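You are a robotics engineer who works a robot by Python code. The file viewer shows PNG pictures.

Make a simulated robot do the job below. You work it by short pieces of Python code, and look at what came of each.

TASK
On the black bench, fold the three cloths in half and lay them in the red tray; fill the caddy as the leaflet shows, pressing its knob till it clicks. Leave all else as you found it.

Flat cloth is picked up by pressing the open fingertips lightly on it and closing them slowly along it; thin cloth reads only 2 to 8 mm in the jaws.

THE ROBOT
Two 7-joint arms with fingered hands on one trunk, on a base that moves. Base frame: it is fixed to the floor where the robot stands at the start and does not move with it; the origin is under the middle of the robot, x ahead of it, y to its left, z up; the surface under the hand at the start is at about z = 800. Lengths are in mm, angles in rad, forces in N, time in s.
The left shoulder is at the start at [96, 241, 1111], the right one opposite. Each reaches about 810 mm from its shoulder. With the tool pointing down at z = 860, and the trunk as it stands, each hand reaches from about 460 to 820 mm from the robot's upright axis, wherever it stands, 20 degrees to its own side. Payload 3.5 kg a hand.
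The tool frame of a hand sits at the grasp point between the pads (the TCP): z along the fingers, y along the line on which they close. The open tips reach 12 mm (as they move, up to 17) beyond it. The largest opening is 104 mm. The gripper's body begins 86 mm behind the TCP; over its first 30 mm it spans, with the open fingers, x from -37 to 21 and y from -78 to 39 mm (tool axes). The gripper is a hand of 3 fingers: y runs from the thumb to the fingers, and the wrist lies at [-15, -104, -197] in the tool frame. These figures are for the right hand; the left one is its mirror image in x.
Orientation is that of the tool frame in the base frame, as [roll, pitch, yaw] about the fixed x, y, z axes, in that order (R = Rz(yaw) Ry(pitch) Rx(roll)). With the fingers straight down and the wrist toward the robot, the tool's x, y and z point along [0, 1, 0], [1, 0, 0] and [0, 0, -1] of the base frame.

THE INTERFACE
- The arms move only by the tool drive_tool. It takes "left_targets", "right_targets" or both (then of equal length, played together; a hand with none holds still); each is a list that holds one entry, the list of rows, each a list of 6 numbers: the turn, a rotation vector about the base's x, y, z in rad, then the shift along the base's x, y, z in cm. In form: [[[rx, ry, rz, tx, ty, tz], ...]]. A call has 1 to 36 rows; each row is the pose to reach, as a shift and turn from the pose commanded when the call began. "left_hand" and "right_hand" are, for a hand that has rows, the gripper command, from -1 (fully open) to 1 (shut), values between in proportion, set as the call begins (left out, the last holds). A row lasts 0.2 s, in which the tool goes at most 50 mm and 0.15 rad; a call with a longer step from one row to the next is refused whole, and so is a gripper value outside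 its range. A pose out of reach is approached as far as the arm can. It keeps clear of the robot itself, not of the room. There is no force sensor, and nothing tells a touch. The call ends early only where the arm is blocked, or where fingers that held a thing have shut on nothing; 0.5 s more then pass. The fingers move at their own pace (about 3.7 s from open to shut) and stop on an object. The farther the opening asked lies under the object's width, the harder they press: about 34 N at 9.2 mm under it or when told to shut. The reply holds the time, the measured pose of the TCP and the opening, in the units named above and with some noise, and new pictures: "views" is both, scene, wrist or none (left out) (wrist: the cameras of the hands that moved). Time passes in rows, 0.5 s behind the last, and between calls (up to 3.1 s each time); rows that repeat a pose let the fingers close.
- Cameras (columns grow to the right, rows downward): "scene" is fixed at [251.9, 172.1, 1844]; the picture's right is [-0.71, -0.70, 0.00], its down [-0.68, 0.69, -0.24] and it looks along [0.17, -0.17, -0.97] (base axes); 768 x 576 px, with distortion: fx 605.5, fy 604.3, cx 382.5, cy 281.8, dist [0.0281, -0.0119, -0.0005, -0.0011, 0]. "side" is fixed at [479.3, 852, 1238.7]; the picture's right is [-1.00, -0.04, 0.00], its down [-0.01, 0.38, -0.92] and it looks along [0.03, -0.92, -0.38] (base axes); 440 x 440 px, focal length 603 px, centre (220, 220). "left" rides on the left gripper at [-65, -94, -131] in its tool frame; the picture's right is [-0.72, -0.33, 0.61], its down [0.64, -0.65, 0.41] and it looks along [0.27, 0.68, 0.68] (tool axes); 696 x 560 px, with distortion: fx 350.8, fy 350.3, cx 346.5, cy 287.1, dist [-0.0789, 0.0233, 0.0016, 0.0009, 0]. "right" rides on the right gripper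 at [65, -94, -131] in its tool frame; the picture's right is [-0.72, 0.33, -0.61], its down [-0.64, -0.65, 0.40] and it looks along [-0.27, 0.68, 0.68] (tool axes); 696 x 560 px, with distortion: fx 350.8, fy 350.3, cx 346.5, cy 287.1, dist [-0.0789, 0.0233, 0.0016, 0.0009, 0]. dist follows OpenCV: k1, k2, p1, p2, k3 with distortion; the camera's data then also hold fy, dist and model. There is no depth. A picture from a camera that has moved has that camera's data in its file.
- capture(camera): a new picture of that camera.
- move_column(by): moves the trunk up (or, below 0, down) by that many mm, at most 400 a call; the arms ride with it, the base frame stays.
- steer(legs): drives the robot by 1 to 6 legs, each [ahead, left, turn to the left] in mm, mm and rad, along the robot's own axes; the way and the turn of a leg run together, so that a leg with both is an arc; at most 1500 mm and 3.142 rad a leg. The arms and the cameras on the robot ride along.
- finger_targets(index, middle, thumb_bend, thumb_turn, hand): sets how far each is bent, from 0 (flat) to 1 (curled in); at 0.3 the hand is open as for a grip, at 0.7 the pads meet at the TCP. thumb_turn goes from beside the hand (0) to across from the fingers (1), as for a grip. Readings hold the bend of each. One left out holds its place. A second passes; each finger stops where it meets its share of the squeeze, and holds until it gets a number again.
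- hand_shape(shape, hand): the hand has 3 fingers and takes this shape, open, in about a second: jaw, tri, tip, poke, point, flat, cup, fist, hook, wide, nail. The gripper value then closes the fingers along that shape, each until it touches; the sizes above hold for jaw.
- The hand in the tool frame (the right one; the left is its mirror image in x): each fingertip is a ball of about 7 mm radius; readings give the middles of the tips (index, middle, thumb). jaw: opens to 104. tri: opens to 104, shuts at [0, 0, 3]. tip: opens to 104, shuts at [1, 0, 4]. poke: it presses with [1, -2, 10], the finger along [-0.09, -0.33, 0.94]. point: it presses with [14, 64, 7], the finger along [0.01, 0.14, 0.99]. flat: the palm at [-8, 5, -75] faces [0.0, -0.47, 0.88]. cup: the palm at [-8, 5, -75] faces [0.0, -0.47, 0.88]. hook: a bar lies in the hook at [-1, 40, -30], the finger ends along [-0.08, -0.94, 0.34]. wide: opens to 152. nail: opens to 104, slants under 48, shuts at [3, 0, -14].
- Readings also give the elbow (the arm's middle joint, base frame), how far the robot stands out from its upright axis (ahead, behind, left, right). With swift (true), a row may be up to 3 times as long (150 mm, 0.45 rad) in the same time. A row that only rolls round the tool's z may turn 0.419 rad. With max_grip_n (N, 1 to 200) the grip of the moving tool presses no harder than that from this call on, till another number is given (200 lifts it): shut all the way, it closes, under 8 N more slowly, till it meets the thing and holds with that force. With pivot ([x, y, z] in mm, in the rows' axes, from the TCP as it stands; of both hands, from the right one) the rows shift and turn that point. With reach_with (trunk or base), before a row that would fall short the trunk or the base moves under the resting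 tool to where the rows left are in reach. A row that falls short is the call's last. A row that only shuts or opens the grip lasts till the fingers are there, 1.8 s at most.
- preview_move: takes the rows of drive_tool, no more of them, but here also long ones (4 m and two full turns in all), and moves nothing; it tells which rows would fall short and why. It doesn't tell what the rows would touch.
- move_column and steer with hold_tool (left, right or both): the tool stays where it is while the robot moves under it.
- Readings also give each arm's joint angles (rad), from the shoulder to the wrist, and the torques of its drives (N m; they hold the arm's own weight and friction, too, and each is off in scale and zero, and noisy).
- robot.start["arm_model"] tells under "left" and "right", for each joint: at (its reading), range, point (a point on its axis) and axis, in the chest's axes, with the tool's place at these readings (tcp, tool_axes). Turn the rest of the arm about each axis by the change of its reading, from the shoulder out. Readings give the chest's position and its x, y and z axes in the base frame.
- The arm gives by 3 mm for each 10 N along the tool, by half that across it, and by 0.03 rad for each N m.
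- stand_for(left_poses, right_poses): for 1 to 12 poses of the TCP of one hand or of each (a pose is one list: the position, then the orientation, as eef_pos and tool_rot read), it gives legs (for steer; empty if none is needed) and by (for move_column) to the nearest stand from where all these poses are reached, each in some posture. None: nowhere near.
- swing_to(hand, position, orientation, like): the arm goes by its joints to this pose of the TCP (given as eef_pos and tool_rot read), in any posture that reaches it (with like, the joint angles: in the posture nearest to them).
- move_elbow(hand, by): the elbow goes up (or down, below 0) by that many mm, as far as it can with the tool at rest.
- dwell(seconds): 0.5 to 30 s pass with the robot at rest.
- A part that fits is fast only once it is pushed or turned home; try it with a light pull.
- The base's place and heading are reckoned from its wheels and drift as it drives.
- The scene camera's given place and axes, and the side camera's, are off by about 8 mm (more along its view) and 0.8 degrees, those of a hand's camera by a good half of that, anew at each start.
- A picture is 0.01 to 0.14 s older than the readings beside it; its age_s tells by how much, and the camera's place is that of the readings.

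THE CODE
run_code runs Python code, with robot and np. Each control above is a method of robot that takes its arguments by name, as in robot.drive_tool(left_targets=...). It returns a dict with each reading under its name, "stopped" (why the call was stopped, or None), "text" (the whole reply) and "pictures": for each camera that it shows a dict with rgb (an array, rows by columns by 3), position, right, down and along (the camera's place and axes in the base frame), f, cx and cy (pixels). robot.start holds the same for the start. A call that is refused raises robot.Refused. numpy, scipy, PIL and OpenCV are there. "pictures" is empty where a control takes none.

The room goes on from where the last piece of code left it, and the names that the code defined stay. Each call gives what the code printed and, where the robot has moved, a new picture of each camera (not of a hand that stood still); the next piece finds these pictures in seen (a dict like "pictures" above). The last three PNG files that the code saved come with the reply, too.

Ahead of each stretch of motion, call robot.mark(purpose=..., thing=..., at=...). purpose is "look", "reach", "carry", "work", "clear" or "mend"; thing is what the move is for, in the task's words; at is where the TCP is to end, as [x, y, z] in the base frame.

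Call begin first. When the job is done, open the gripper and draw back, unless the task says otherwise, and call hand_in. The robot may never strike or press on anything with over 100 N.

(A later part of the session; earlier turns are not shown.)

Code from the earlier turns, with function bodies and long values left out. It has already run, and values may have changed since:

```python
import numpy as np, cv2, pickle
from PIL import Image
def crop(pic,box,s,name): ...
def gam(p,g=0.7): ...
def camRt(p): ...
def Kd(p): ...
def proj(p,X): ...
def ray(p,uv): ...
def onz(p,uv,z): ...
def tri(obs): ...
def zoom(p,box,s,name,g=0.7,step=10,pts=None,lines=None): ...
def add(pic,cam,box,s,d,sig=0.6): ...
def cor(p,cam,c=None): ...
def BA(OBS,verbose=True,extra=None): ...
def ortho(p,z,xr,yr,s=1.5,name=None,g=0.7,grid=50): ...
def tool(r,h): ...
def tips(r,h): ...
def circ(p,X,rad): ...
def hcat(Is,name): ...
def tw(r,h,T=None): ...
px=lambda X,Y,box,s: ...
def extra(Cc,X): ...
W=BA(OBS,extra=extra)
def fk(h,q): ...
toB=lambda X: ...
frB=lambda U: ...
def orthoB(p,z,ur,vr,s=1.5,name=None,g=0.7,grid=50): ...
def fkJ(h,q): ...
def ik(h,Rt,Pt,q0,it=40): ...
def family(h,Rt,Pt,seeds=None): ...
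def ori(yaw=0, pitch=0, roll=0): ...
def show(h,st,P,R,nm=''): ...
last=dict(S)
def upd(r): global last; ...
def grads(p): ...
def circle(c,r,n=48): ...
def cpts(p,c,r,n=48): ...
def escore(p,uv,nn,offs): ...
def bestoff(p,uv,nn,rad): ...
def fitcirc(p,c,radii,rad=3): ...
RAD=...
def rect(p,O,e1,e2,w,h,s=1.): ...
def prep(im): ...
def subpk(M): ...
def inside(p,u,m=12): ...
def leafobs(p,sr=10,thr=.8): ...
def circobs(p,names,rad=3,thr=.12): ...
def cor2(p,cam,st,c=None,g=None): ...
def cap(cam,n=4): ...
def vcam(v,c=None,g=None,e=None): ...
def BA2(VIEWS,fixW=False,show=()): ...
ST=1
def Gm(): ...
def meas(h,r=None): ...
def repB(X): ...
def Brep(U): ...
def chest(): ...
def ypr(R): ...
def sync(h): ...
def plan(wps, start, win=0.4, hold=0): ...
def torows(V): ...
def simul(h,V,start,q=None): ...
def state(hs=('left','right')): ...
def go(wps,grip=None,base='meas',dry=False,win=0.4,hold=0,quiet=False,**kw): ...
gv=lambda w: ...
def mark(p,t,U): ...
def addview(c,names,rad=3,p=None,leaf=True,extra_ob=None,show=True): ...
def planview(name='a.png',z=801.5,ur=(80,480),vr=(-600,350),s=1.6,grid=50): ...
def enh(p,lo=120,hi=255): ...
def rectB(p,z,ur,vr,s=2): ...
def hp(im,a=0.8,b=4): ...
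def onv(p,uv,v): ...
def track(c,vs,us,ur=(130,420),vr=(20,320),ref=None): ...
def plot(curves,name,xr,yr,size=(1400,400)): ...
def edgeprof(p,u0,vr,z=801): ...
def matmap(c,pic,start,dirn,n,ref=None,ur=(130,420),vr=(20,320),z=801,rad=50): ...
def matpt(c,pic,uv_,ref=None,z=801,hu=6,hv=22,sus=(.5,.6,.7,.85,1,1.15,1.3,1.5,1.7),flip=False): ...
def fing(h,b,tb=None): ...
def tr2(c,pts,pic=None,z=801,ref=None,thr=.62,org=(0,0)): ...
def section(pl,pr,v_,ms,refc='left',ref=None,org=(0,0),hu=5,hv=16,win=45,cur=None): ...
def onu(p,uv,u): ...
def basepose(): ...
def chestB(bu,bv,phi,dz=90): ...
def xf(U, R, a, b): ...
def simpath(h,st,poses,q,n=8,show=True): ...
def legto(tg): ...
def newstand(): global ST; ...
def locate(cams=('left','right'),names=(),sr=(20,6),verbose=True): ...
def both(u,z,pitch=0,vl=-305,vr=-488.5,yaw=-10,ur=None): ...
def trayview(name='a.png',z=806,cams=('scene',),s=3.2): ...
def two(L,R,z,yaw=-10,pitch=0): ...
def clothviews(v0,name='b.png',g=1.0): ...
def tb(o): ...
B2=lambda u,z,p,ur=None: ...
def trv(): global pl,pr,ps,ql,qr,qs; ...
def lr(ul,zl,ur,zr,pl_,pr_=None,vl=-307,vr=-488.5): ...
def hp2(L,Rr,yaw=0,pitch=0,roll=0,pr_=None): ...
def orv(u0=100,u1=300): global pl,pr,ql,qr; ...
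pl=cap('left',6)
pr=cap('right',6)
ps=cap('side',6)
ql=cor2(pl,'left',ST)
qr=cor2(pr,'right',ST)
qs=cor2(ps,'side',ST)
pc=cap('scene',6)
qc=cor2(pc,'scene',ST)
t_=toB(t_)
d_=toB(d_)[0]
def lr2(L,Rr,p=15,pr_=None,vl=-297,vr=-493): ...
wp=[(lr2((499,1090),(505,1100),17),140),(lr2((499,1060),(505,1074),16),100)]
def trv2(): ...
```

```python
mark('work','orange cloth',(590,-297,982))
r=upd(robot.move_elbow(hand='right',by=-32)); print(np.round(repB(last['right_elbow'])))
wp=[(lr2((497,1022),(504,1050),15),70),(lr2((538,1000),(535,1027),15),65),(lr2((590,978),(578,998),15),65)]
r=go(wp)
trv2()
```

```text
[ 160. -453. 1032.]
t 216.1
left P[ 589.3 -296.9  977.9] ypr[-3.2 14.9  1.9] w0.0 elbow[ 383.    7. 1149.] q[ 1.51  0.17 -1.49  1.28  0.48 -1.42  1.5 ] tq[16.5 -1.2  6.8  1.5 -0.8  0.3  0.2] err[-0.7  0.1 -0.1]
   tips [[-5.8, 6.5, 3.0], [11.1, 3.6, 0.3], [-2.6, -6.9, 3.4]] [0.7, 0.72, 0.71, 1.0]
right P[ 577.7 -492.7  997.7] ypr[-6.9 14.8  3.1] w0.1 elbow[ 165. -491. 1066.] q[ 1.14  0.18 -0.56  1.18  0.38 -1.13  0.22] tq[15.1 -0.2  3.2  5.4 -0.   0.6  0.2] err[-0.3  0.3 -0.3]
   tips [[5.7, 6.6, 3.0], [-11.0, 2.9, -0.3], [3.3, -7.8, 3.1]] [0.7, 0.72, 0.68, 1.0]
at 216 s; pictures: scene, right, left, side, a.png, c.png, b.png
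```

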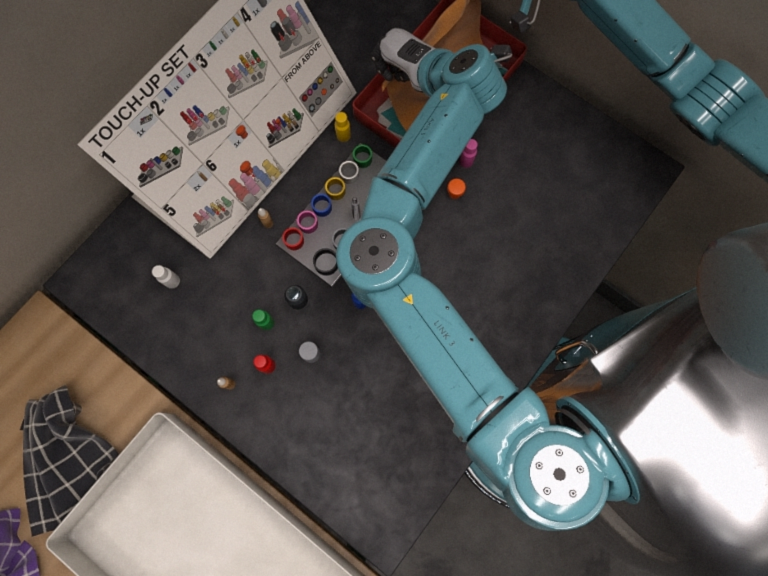

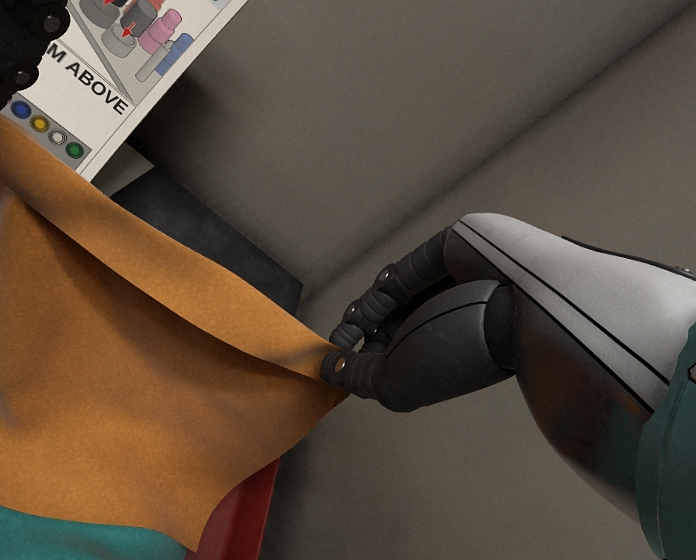

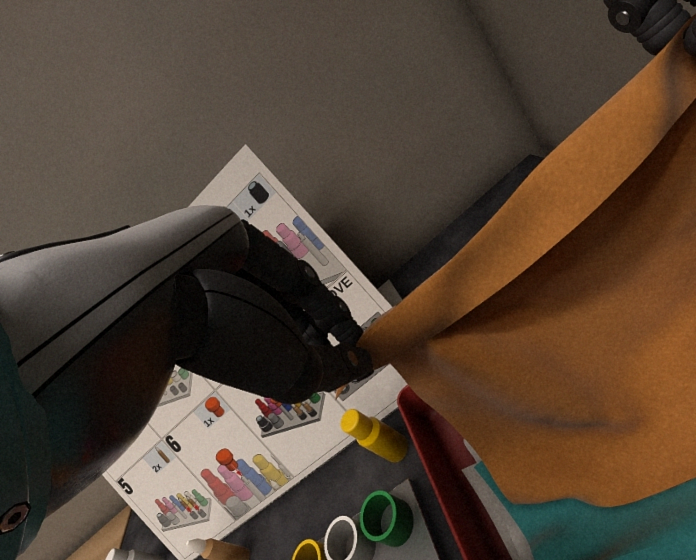

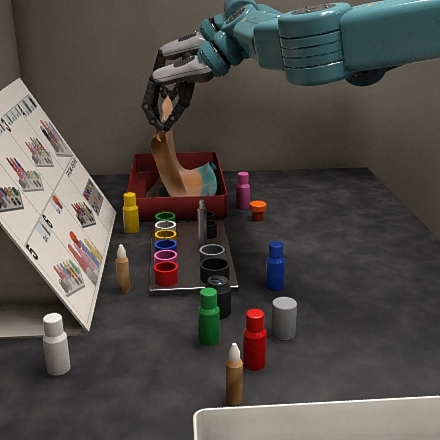

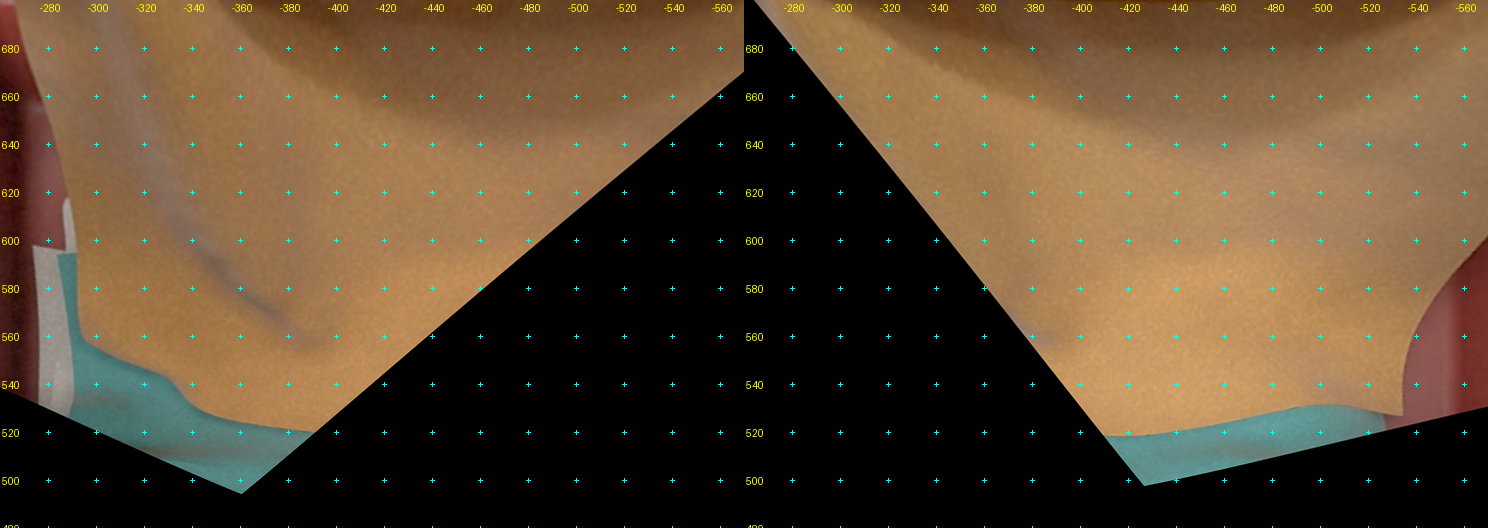

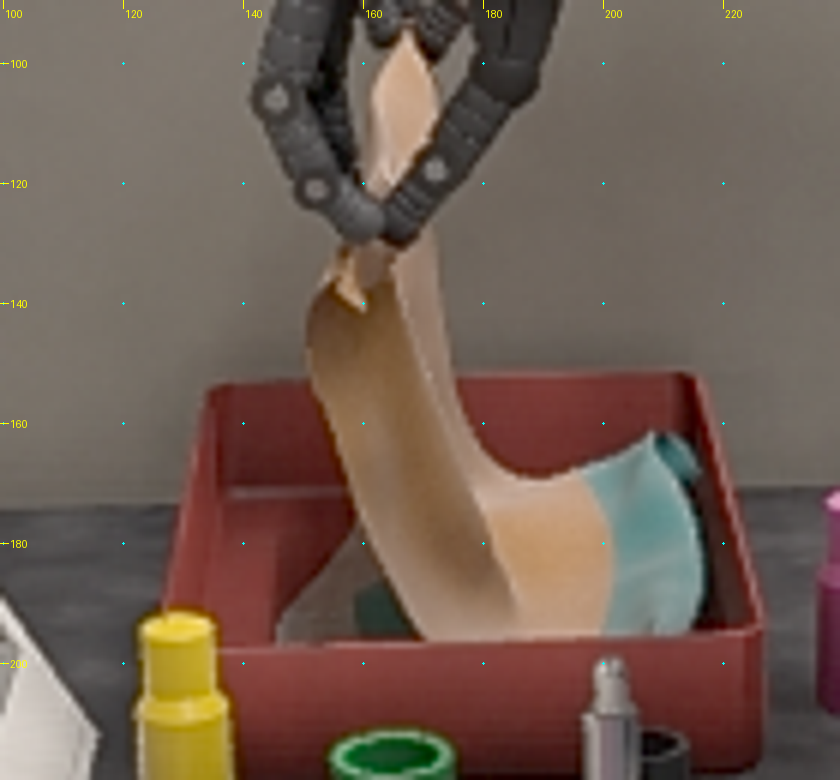

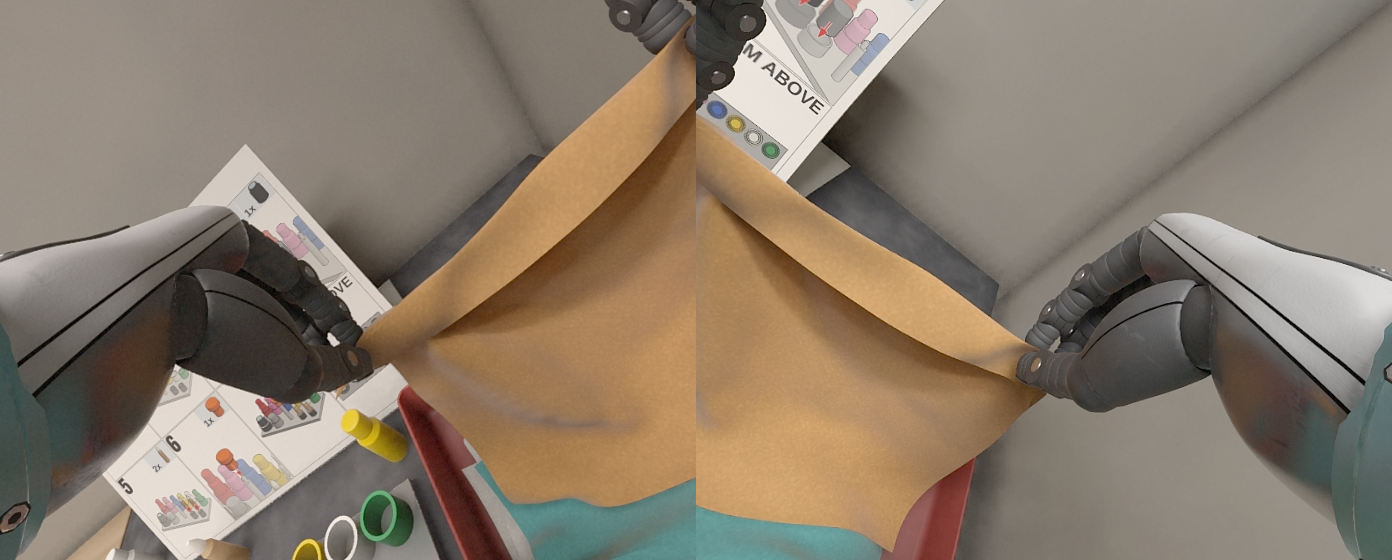

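```python
wp=[(lr2((616,1004),(598,992),15),55)]
r=go(wp,base='cmd')
trv2()
```

```text
t 218.0
left P[ 615.4 -297.7 1004. ] ypr[-3.2 14.9  1.9] w0.0 elbow[ 383.   -0. 1163.] q[ 1.55  0.14 -1.45  1.17  0.52 -1.37  1.41] tq[17.6 -1.2  6.5  1.2 -0.8  0.2  0.2] err[-0.6 -0.7  0. ]
   tips [[-5.8, 6.5, 3.0], [11.1, 3.6, 0.3], [-2.6, -6.9, 3.4]] [0.7, 0.72, 0.71, 1.0]
right P[ 597.8 -492.4  992.4] ypr[-6.9 14.9  3.1] w0.1 elbow[ 178. -479. 1080.] q[ 1.19  0.13 -0.56  1.02  0.38 -1.05  0.19] tq[15.5  0.3  2.8  5.5 -0.1  0.5  0.2] err[-0.2  0.6  0.4]
   tips [[5.7, 6.6, 3.0], [-11.0, 2.9, -0.3], [3.3, -7.8, 3.1]] [0.7, 0.72, 0.68, 1.0]
at 218 s; pictures: scene, right, left, side, a.png, c.png, b.png
```

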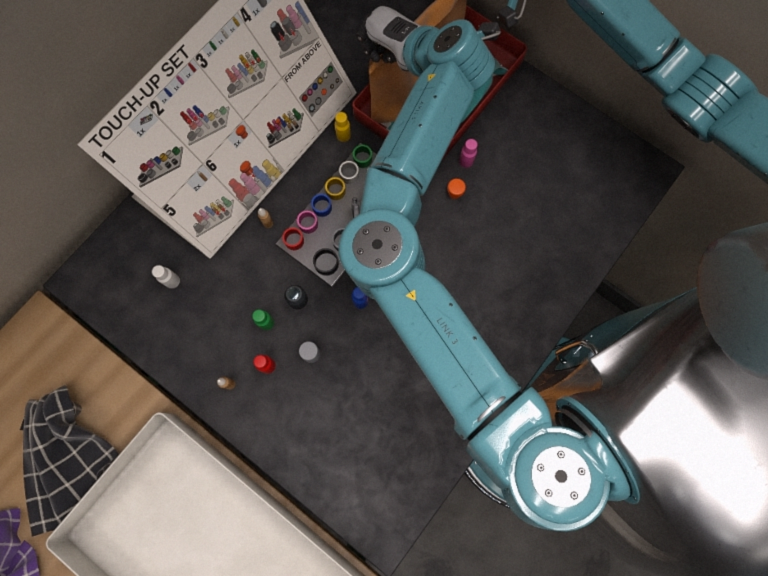

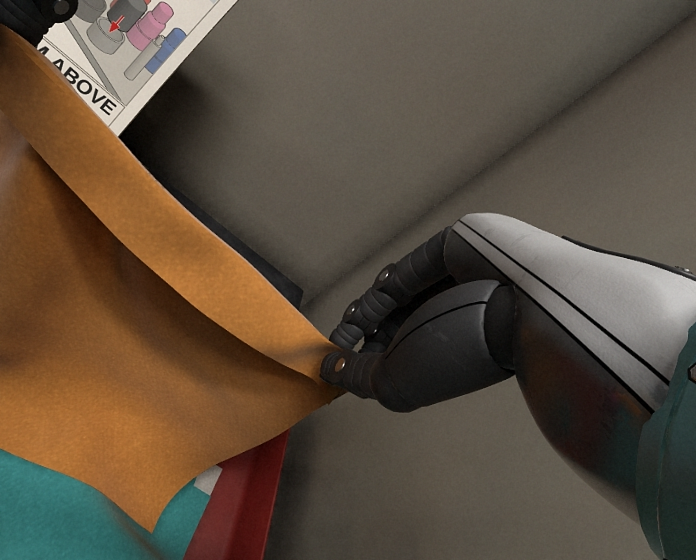

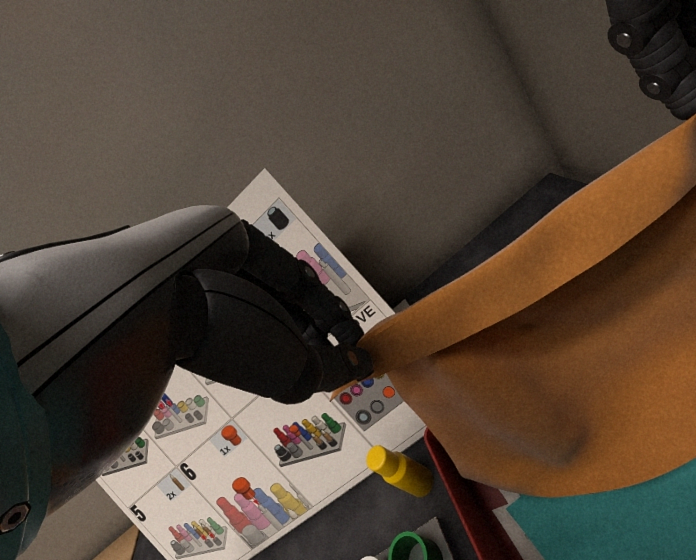

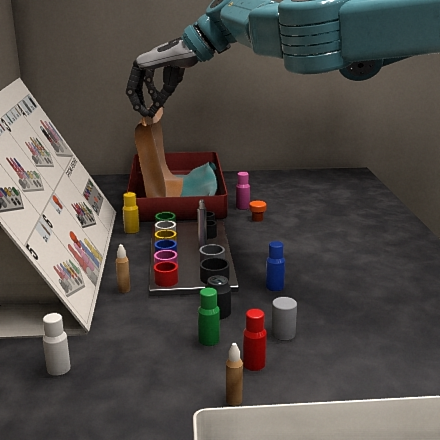

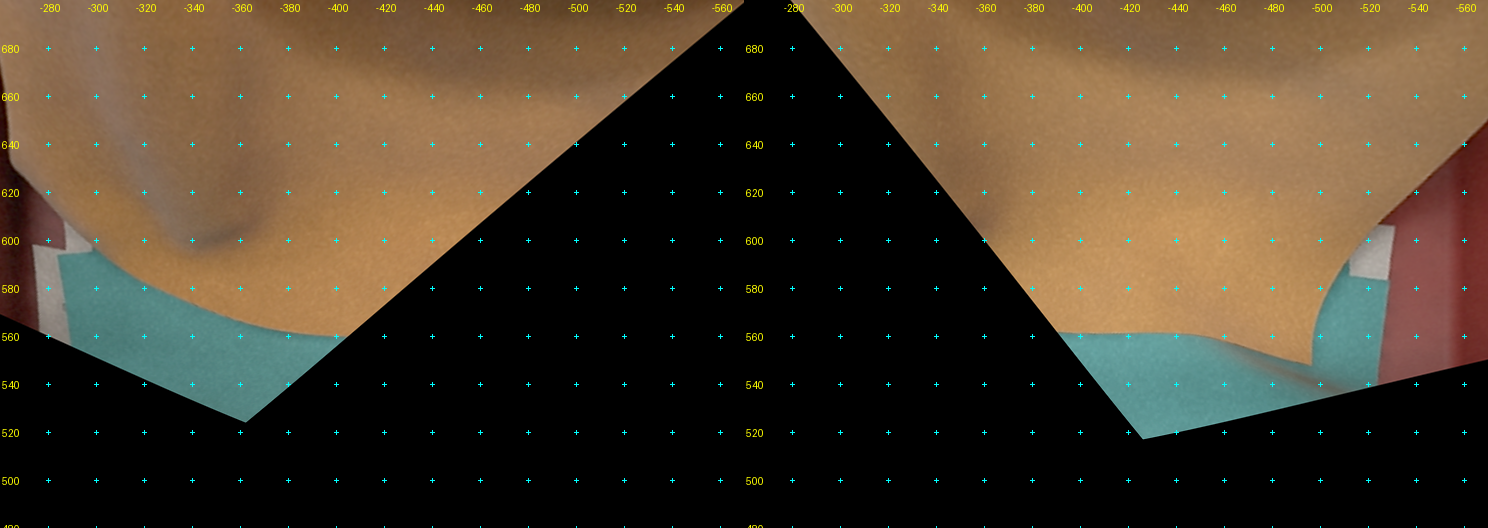

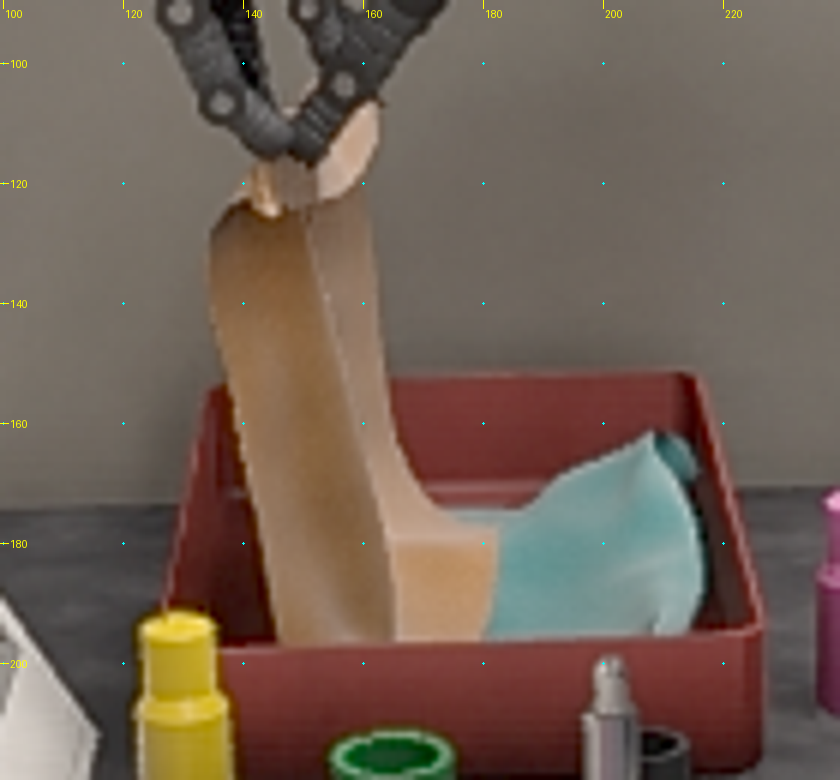

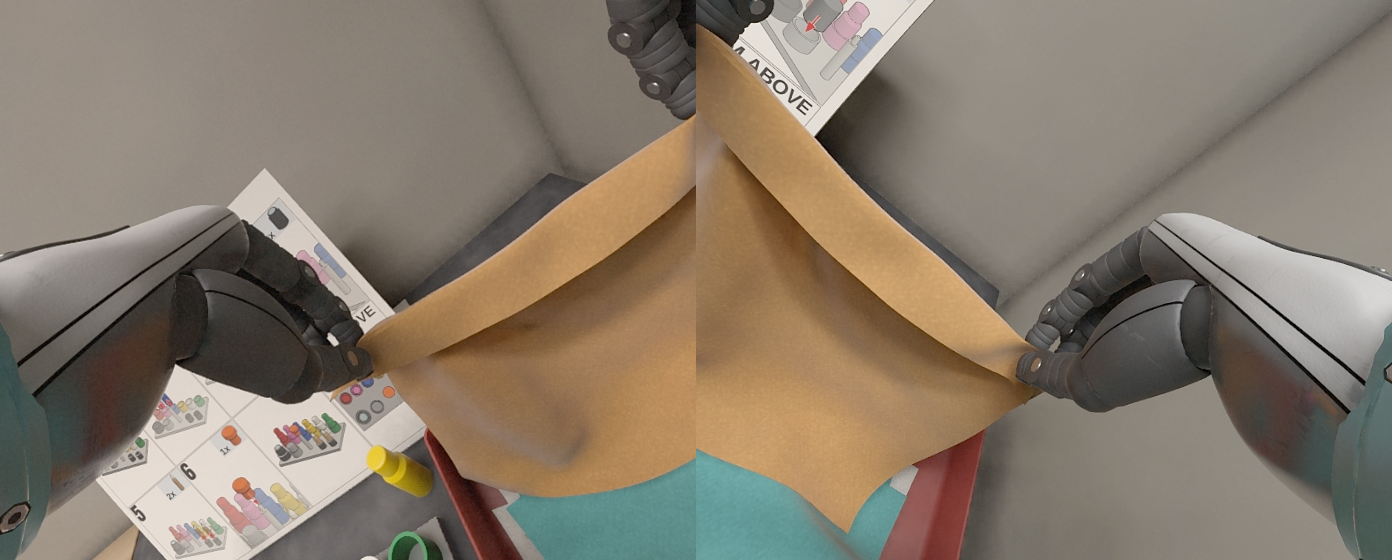

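```python
mark('mend','orange cloth',(496,-299,1046))
r=upd(robot.move_elbow(hand='right',by=-18)); print(np.round(repB(last['right_elbow'])),last['right_joint angles'][1])
wp=[(lr2((590,1042),(585,1055),16,vl=-299),120),(lr2((496,1046),(502,1070),16,vl=-299),120)]
r=go(wp)
trv2()
```

```text
[ 184. -447. 1066.] -0.002
t 221.1
left P[ 496.1 -298.5 1046.4] ypr[-3.1 15.7  2. ] w0.0 elbow[ 387.    6. 1176.] q[ 1.59  0.17 -1.44  1.65  0.55 -1.78  1.62] tq[15.3 -1.7  7.8  0.4 -0.6  0.2  0.1] err[0.1 0.5 0.4]
   tips [[-5.8, 6.5, 3.0], [11.1, 3.6, 0.3], [-2.6, -6.9, 3.4]] [0.7, 0.72, 0.71, 1.0]
right P[ 501.9 -492.8 1069.9] ypr[-7.  16.1  2.9] w0.1 elbow[ 134. -527. 1056.] q[ 1.08  0.33 -0.48  1.65  0.44 -1.46  0.29] tq[13.4  1.2  3.5  3.7 -0.1  0.4  0.2] err[-0.1  0.2 -0.1]
   tips [[5.7, 6.6, 3.0], [-11.0, 2.9, -0.3], [3.3, -7.8, 3.1]] [0.7, 0.72, 0.68, 1.0]
at 222 s; pictures: scene, right, left, side, a.png, c.png, b.png
```

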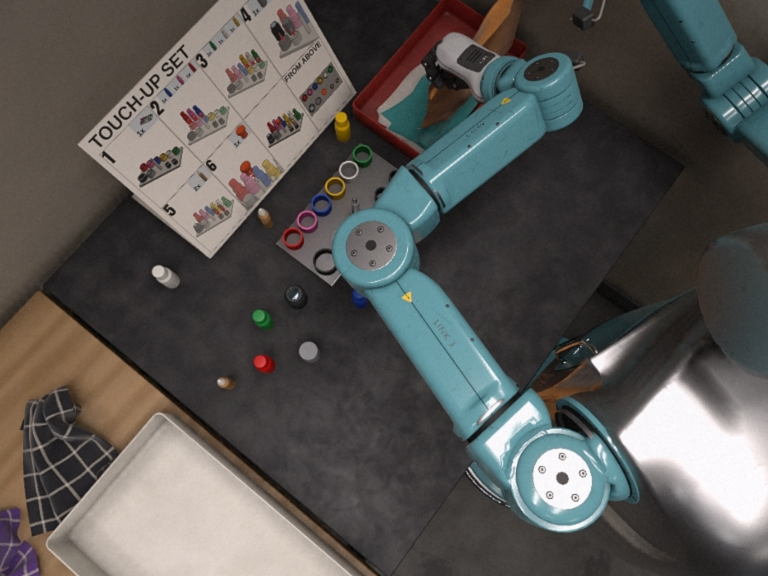

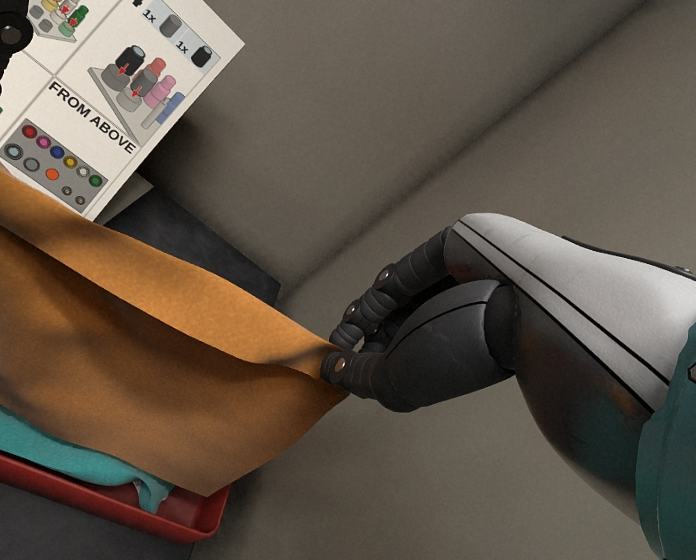

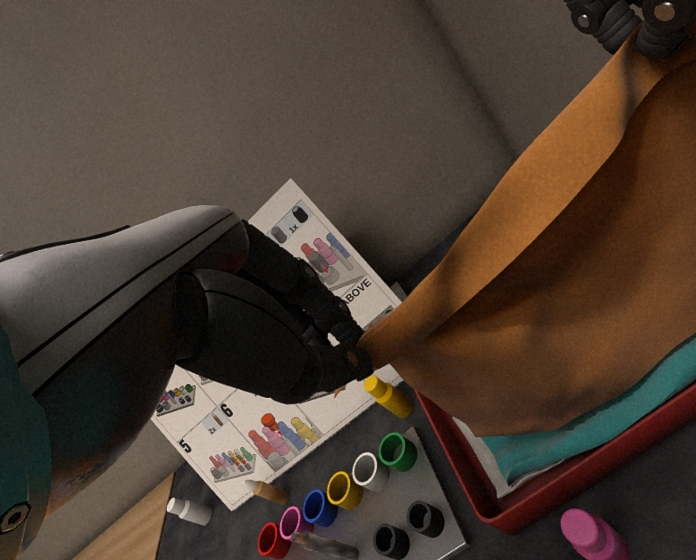

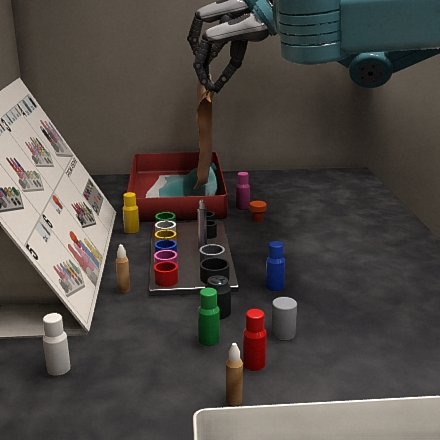

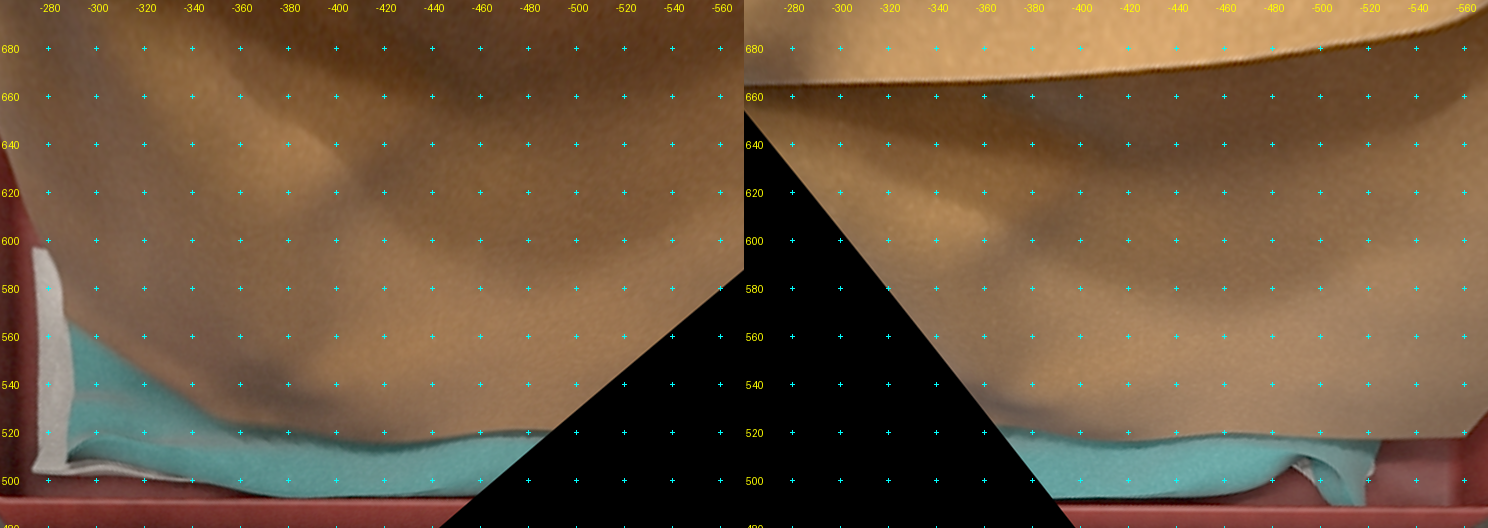

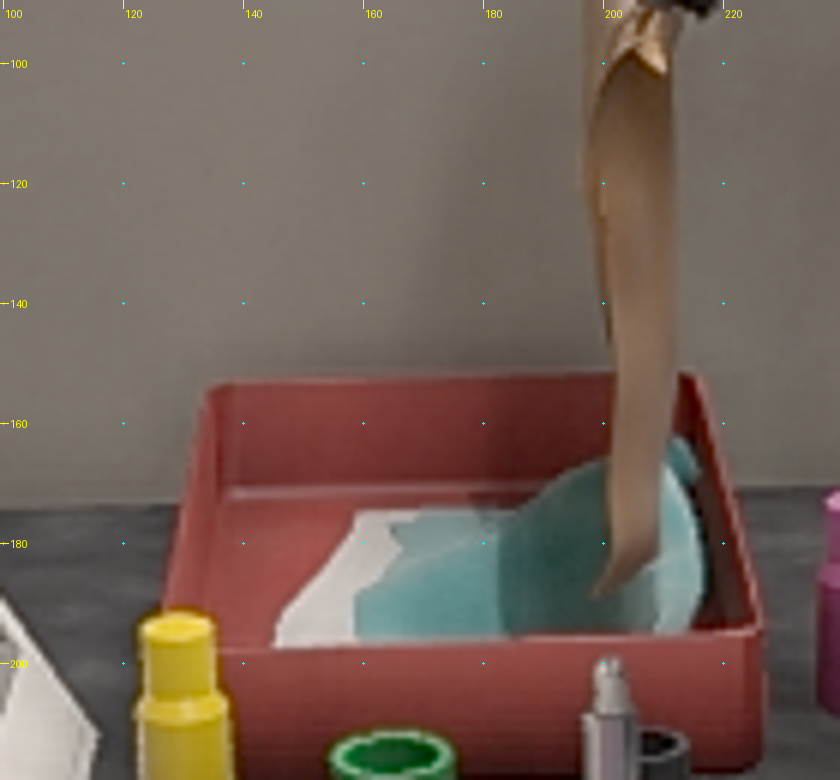

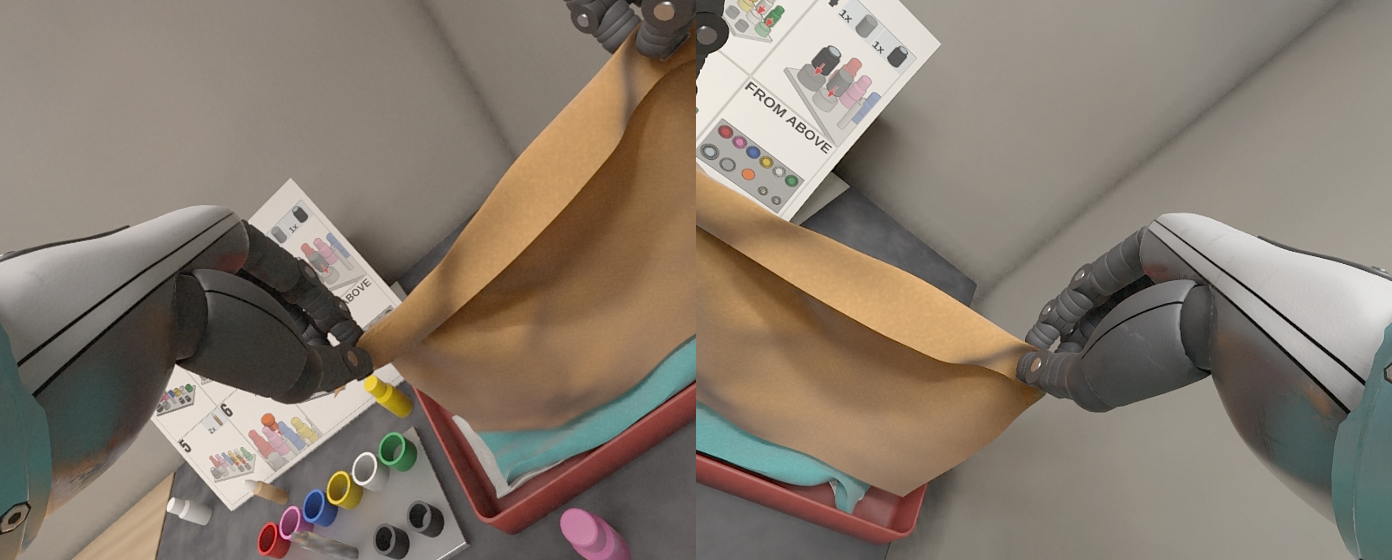

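```python
mark('work','orange cloth',(600,-299,940))
r=upd(robot.move_elbow(hand='right',by=-40)); print(np.round(repB(last['right_elbow'])),last['right_joint angles'][1])
wp=[(lr2((498,1026),(505,1050),15,vl=-299),70),(lr2((533,1000),(535,1022),15,vl=-299),65),(lr2((600,938),(597,955),16,vl=-299),70)]
r=go(wp)
trv2()
```

```text
[ 154. -463. 1029.] 0.077
t 226.4
left P[ 600.3 -298.4  937.5] ypr[-3.1 16.2  1.9] w0.0 elbow[ 376.    0. 1129.] q[ 1.44  0.14 -1.53  1.19  0.4  -1.32  1.54] tq[16.6 -1.8  6.5  1.6 -0.8  0.2  0.2] err[ 0.3  0.6 -0.5]
   tips [[-5.8, 6.5, 3.0], [11.1, 3.6, 0.3], [-2.6, -6.9, 3.4]] [0.7, 0.72, 0.71, 1.0]
right P[ 596.8 -493.   955.3] ypr[-7.  16.3  3.3] w0.1 elbow[ 168. -475. 1058.] q[ 1.11  0.13 -0.55  1.02  0.32 -0.96  0.19] tq[15.4 -0.1  2.7  5.6 -0.1  0.5  0.2] err[-0.2  0.   0.3]
   tips [[5.7, 6.6, 3.0], [-11.0, 2.9, -0.3], [3.3, -7.8, 3.1]] [0.7, 0.72, 0.68, 1.0]
at 226 s; pictures: scene, right, left, side, a.png, c.png, b.png
```

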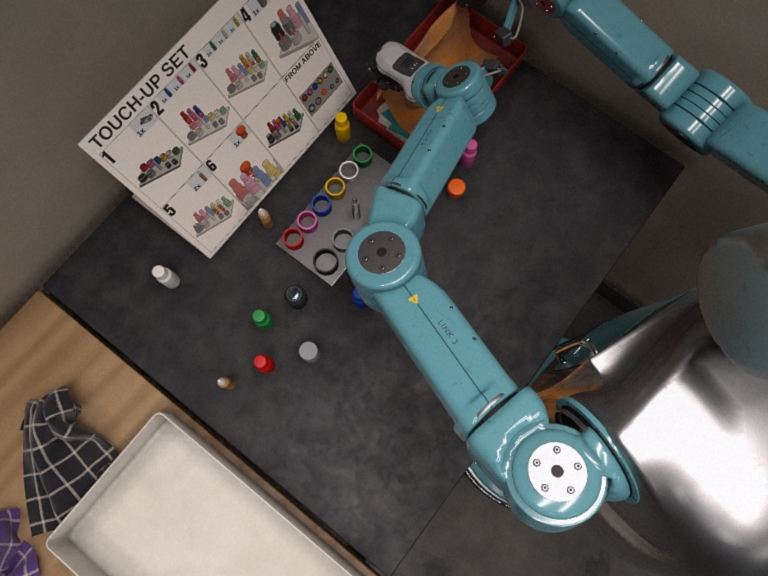

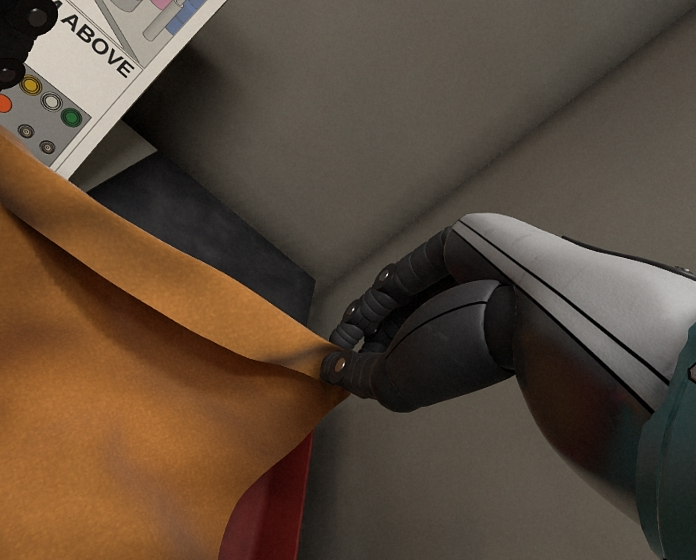

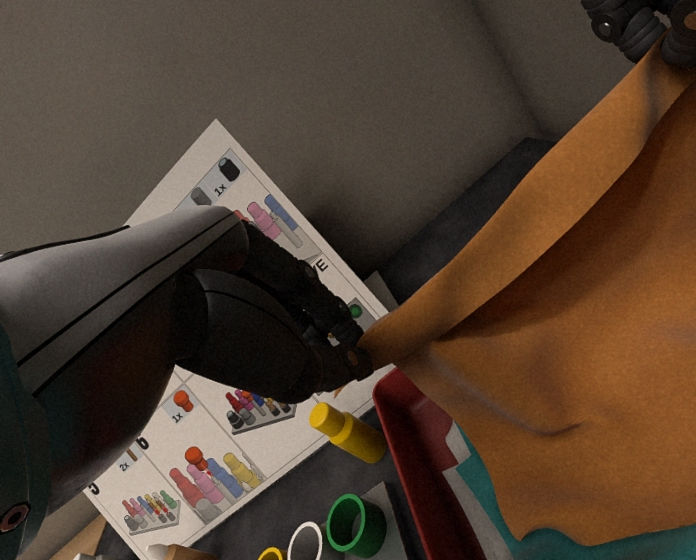

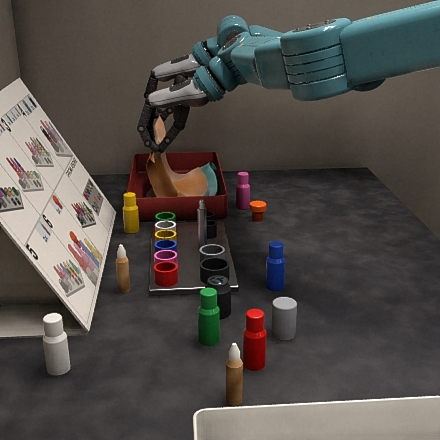

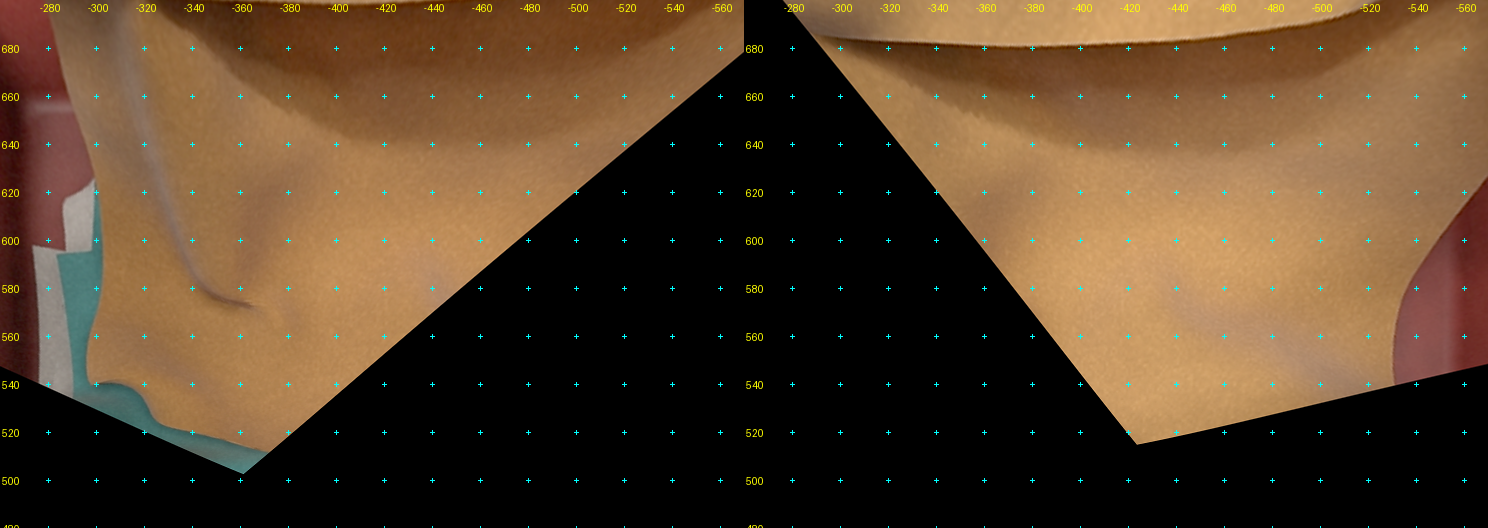

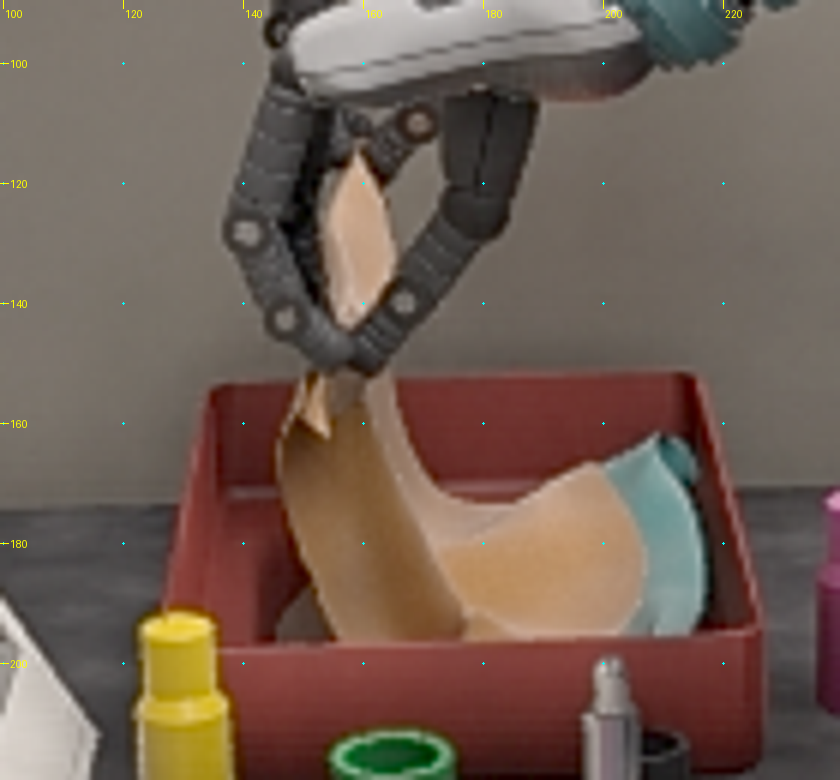

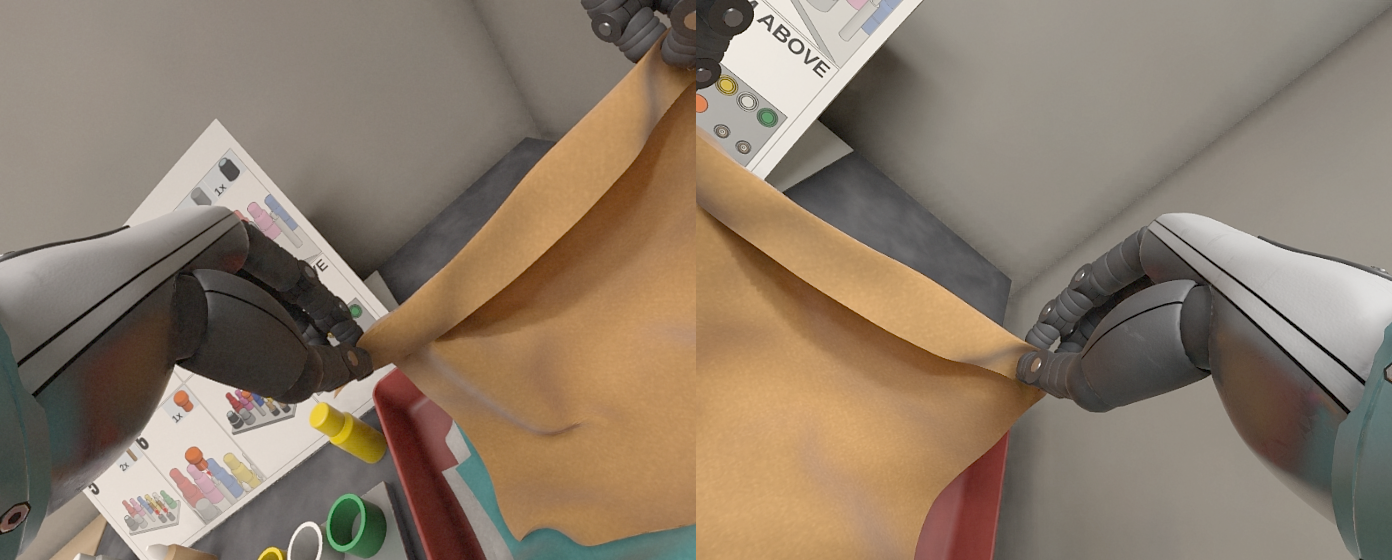

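```python
wp=[(lr2((650,895),(636,908),16,18,vl=-299),65),(lr2((640,882),(630,892),14,16,vl=-299),50),(lr2((605,860),(596,870),10,vl=-299),55)]
go(wp,dry=True)
```

```text
rows 13 every row is in reach
left 
left max ik err 0.0 elbow [[375, 0, 1128], [368, -14, 1121], [358, -33, 1113], [358, -26, 1105], [358, -21, 1099], [358, -21, 1099]] q [ 1.34  0.05 -1.54  0.92  0.44 -1.13  1.48]
right max ik err 0.0 elbow [[169, -474, 1059], [183, -458, 1072], [202, -437, 1098], [191, -445, 1080], [182, -452, 1065], [182, -452, 1065]] q [ 1.14  0.04 -0.57  0.67  0.37 -0.78  0.11]
at 226 s; pictures: scene, side
```

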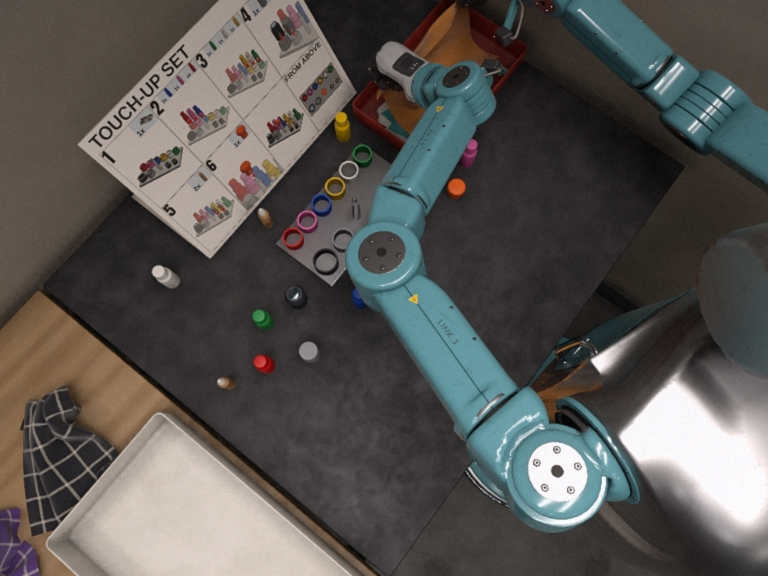

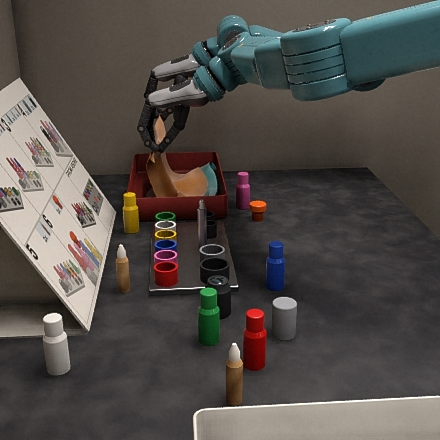

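```python
mark('work','orange cloth',(605,-299,860))
r=go(wp,base='cmd')
trv2(); orthoB(cor(cap('scene',4),'scene'),815,(480,700),(-570,-260),3,'a.png',g=.6,grid=20);
```

```text
t 229.5
left P[ 605.2 -298.9  859.6] ypr[-3.2 10.3  1.8] w0.0 elbow[ 359.  -21. 1100.] q[ 1.35  0.05 -1.56  0.92  0.45 -1.13  1.49] tq[17.4 -2.2  5.5  0.6 -0.6  0.2  0.1] err[ 0.2  0.1 -0.4]
   tips [[-5.8, 6.5, 3.0], [11.1, 3.6, 0.3], [-2.6, -6.9, 3.4]] [0.7, 0.72, 0.71, 1.0]
right P[ 596.1 -492.7  869.9] ypr[-6.9 10.   3.3] w0.1 elbow[ 182. -452. 1064.] q[ 1.14  0.04 -0.56  0.67  0.35 -0.78  0.11] tq[15.9 -0.3  2.2  5.1  0.   0.5  0.2] err[ 0.1  0.3 -0.1]
   tips [[5.7, 6.6, 3.0], [-11.0, 2.9, -0.3], [3.3, -7.8, 3.1]] [0.7, 0.72, 0.68, 1.0]
at 230 s; pictures: scene, right, left, side, c.png, b.png, a.png
```

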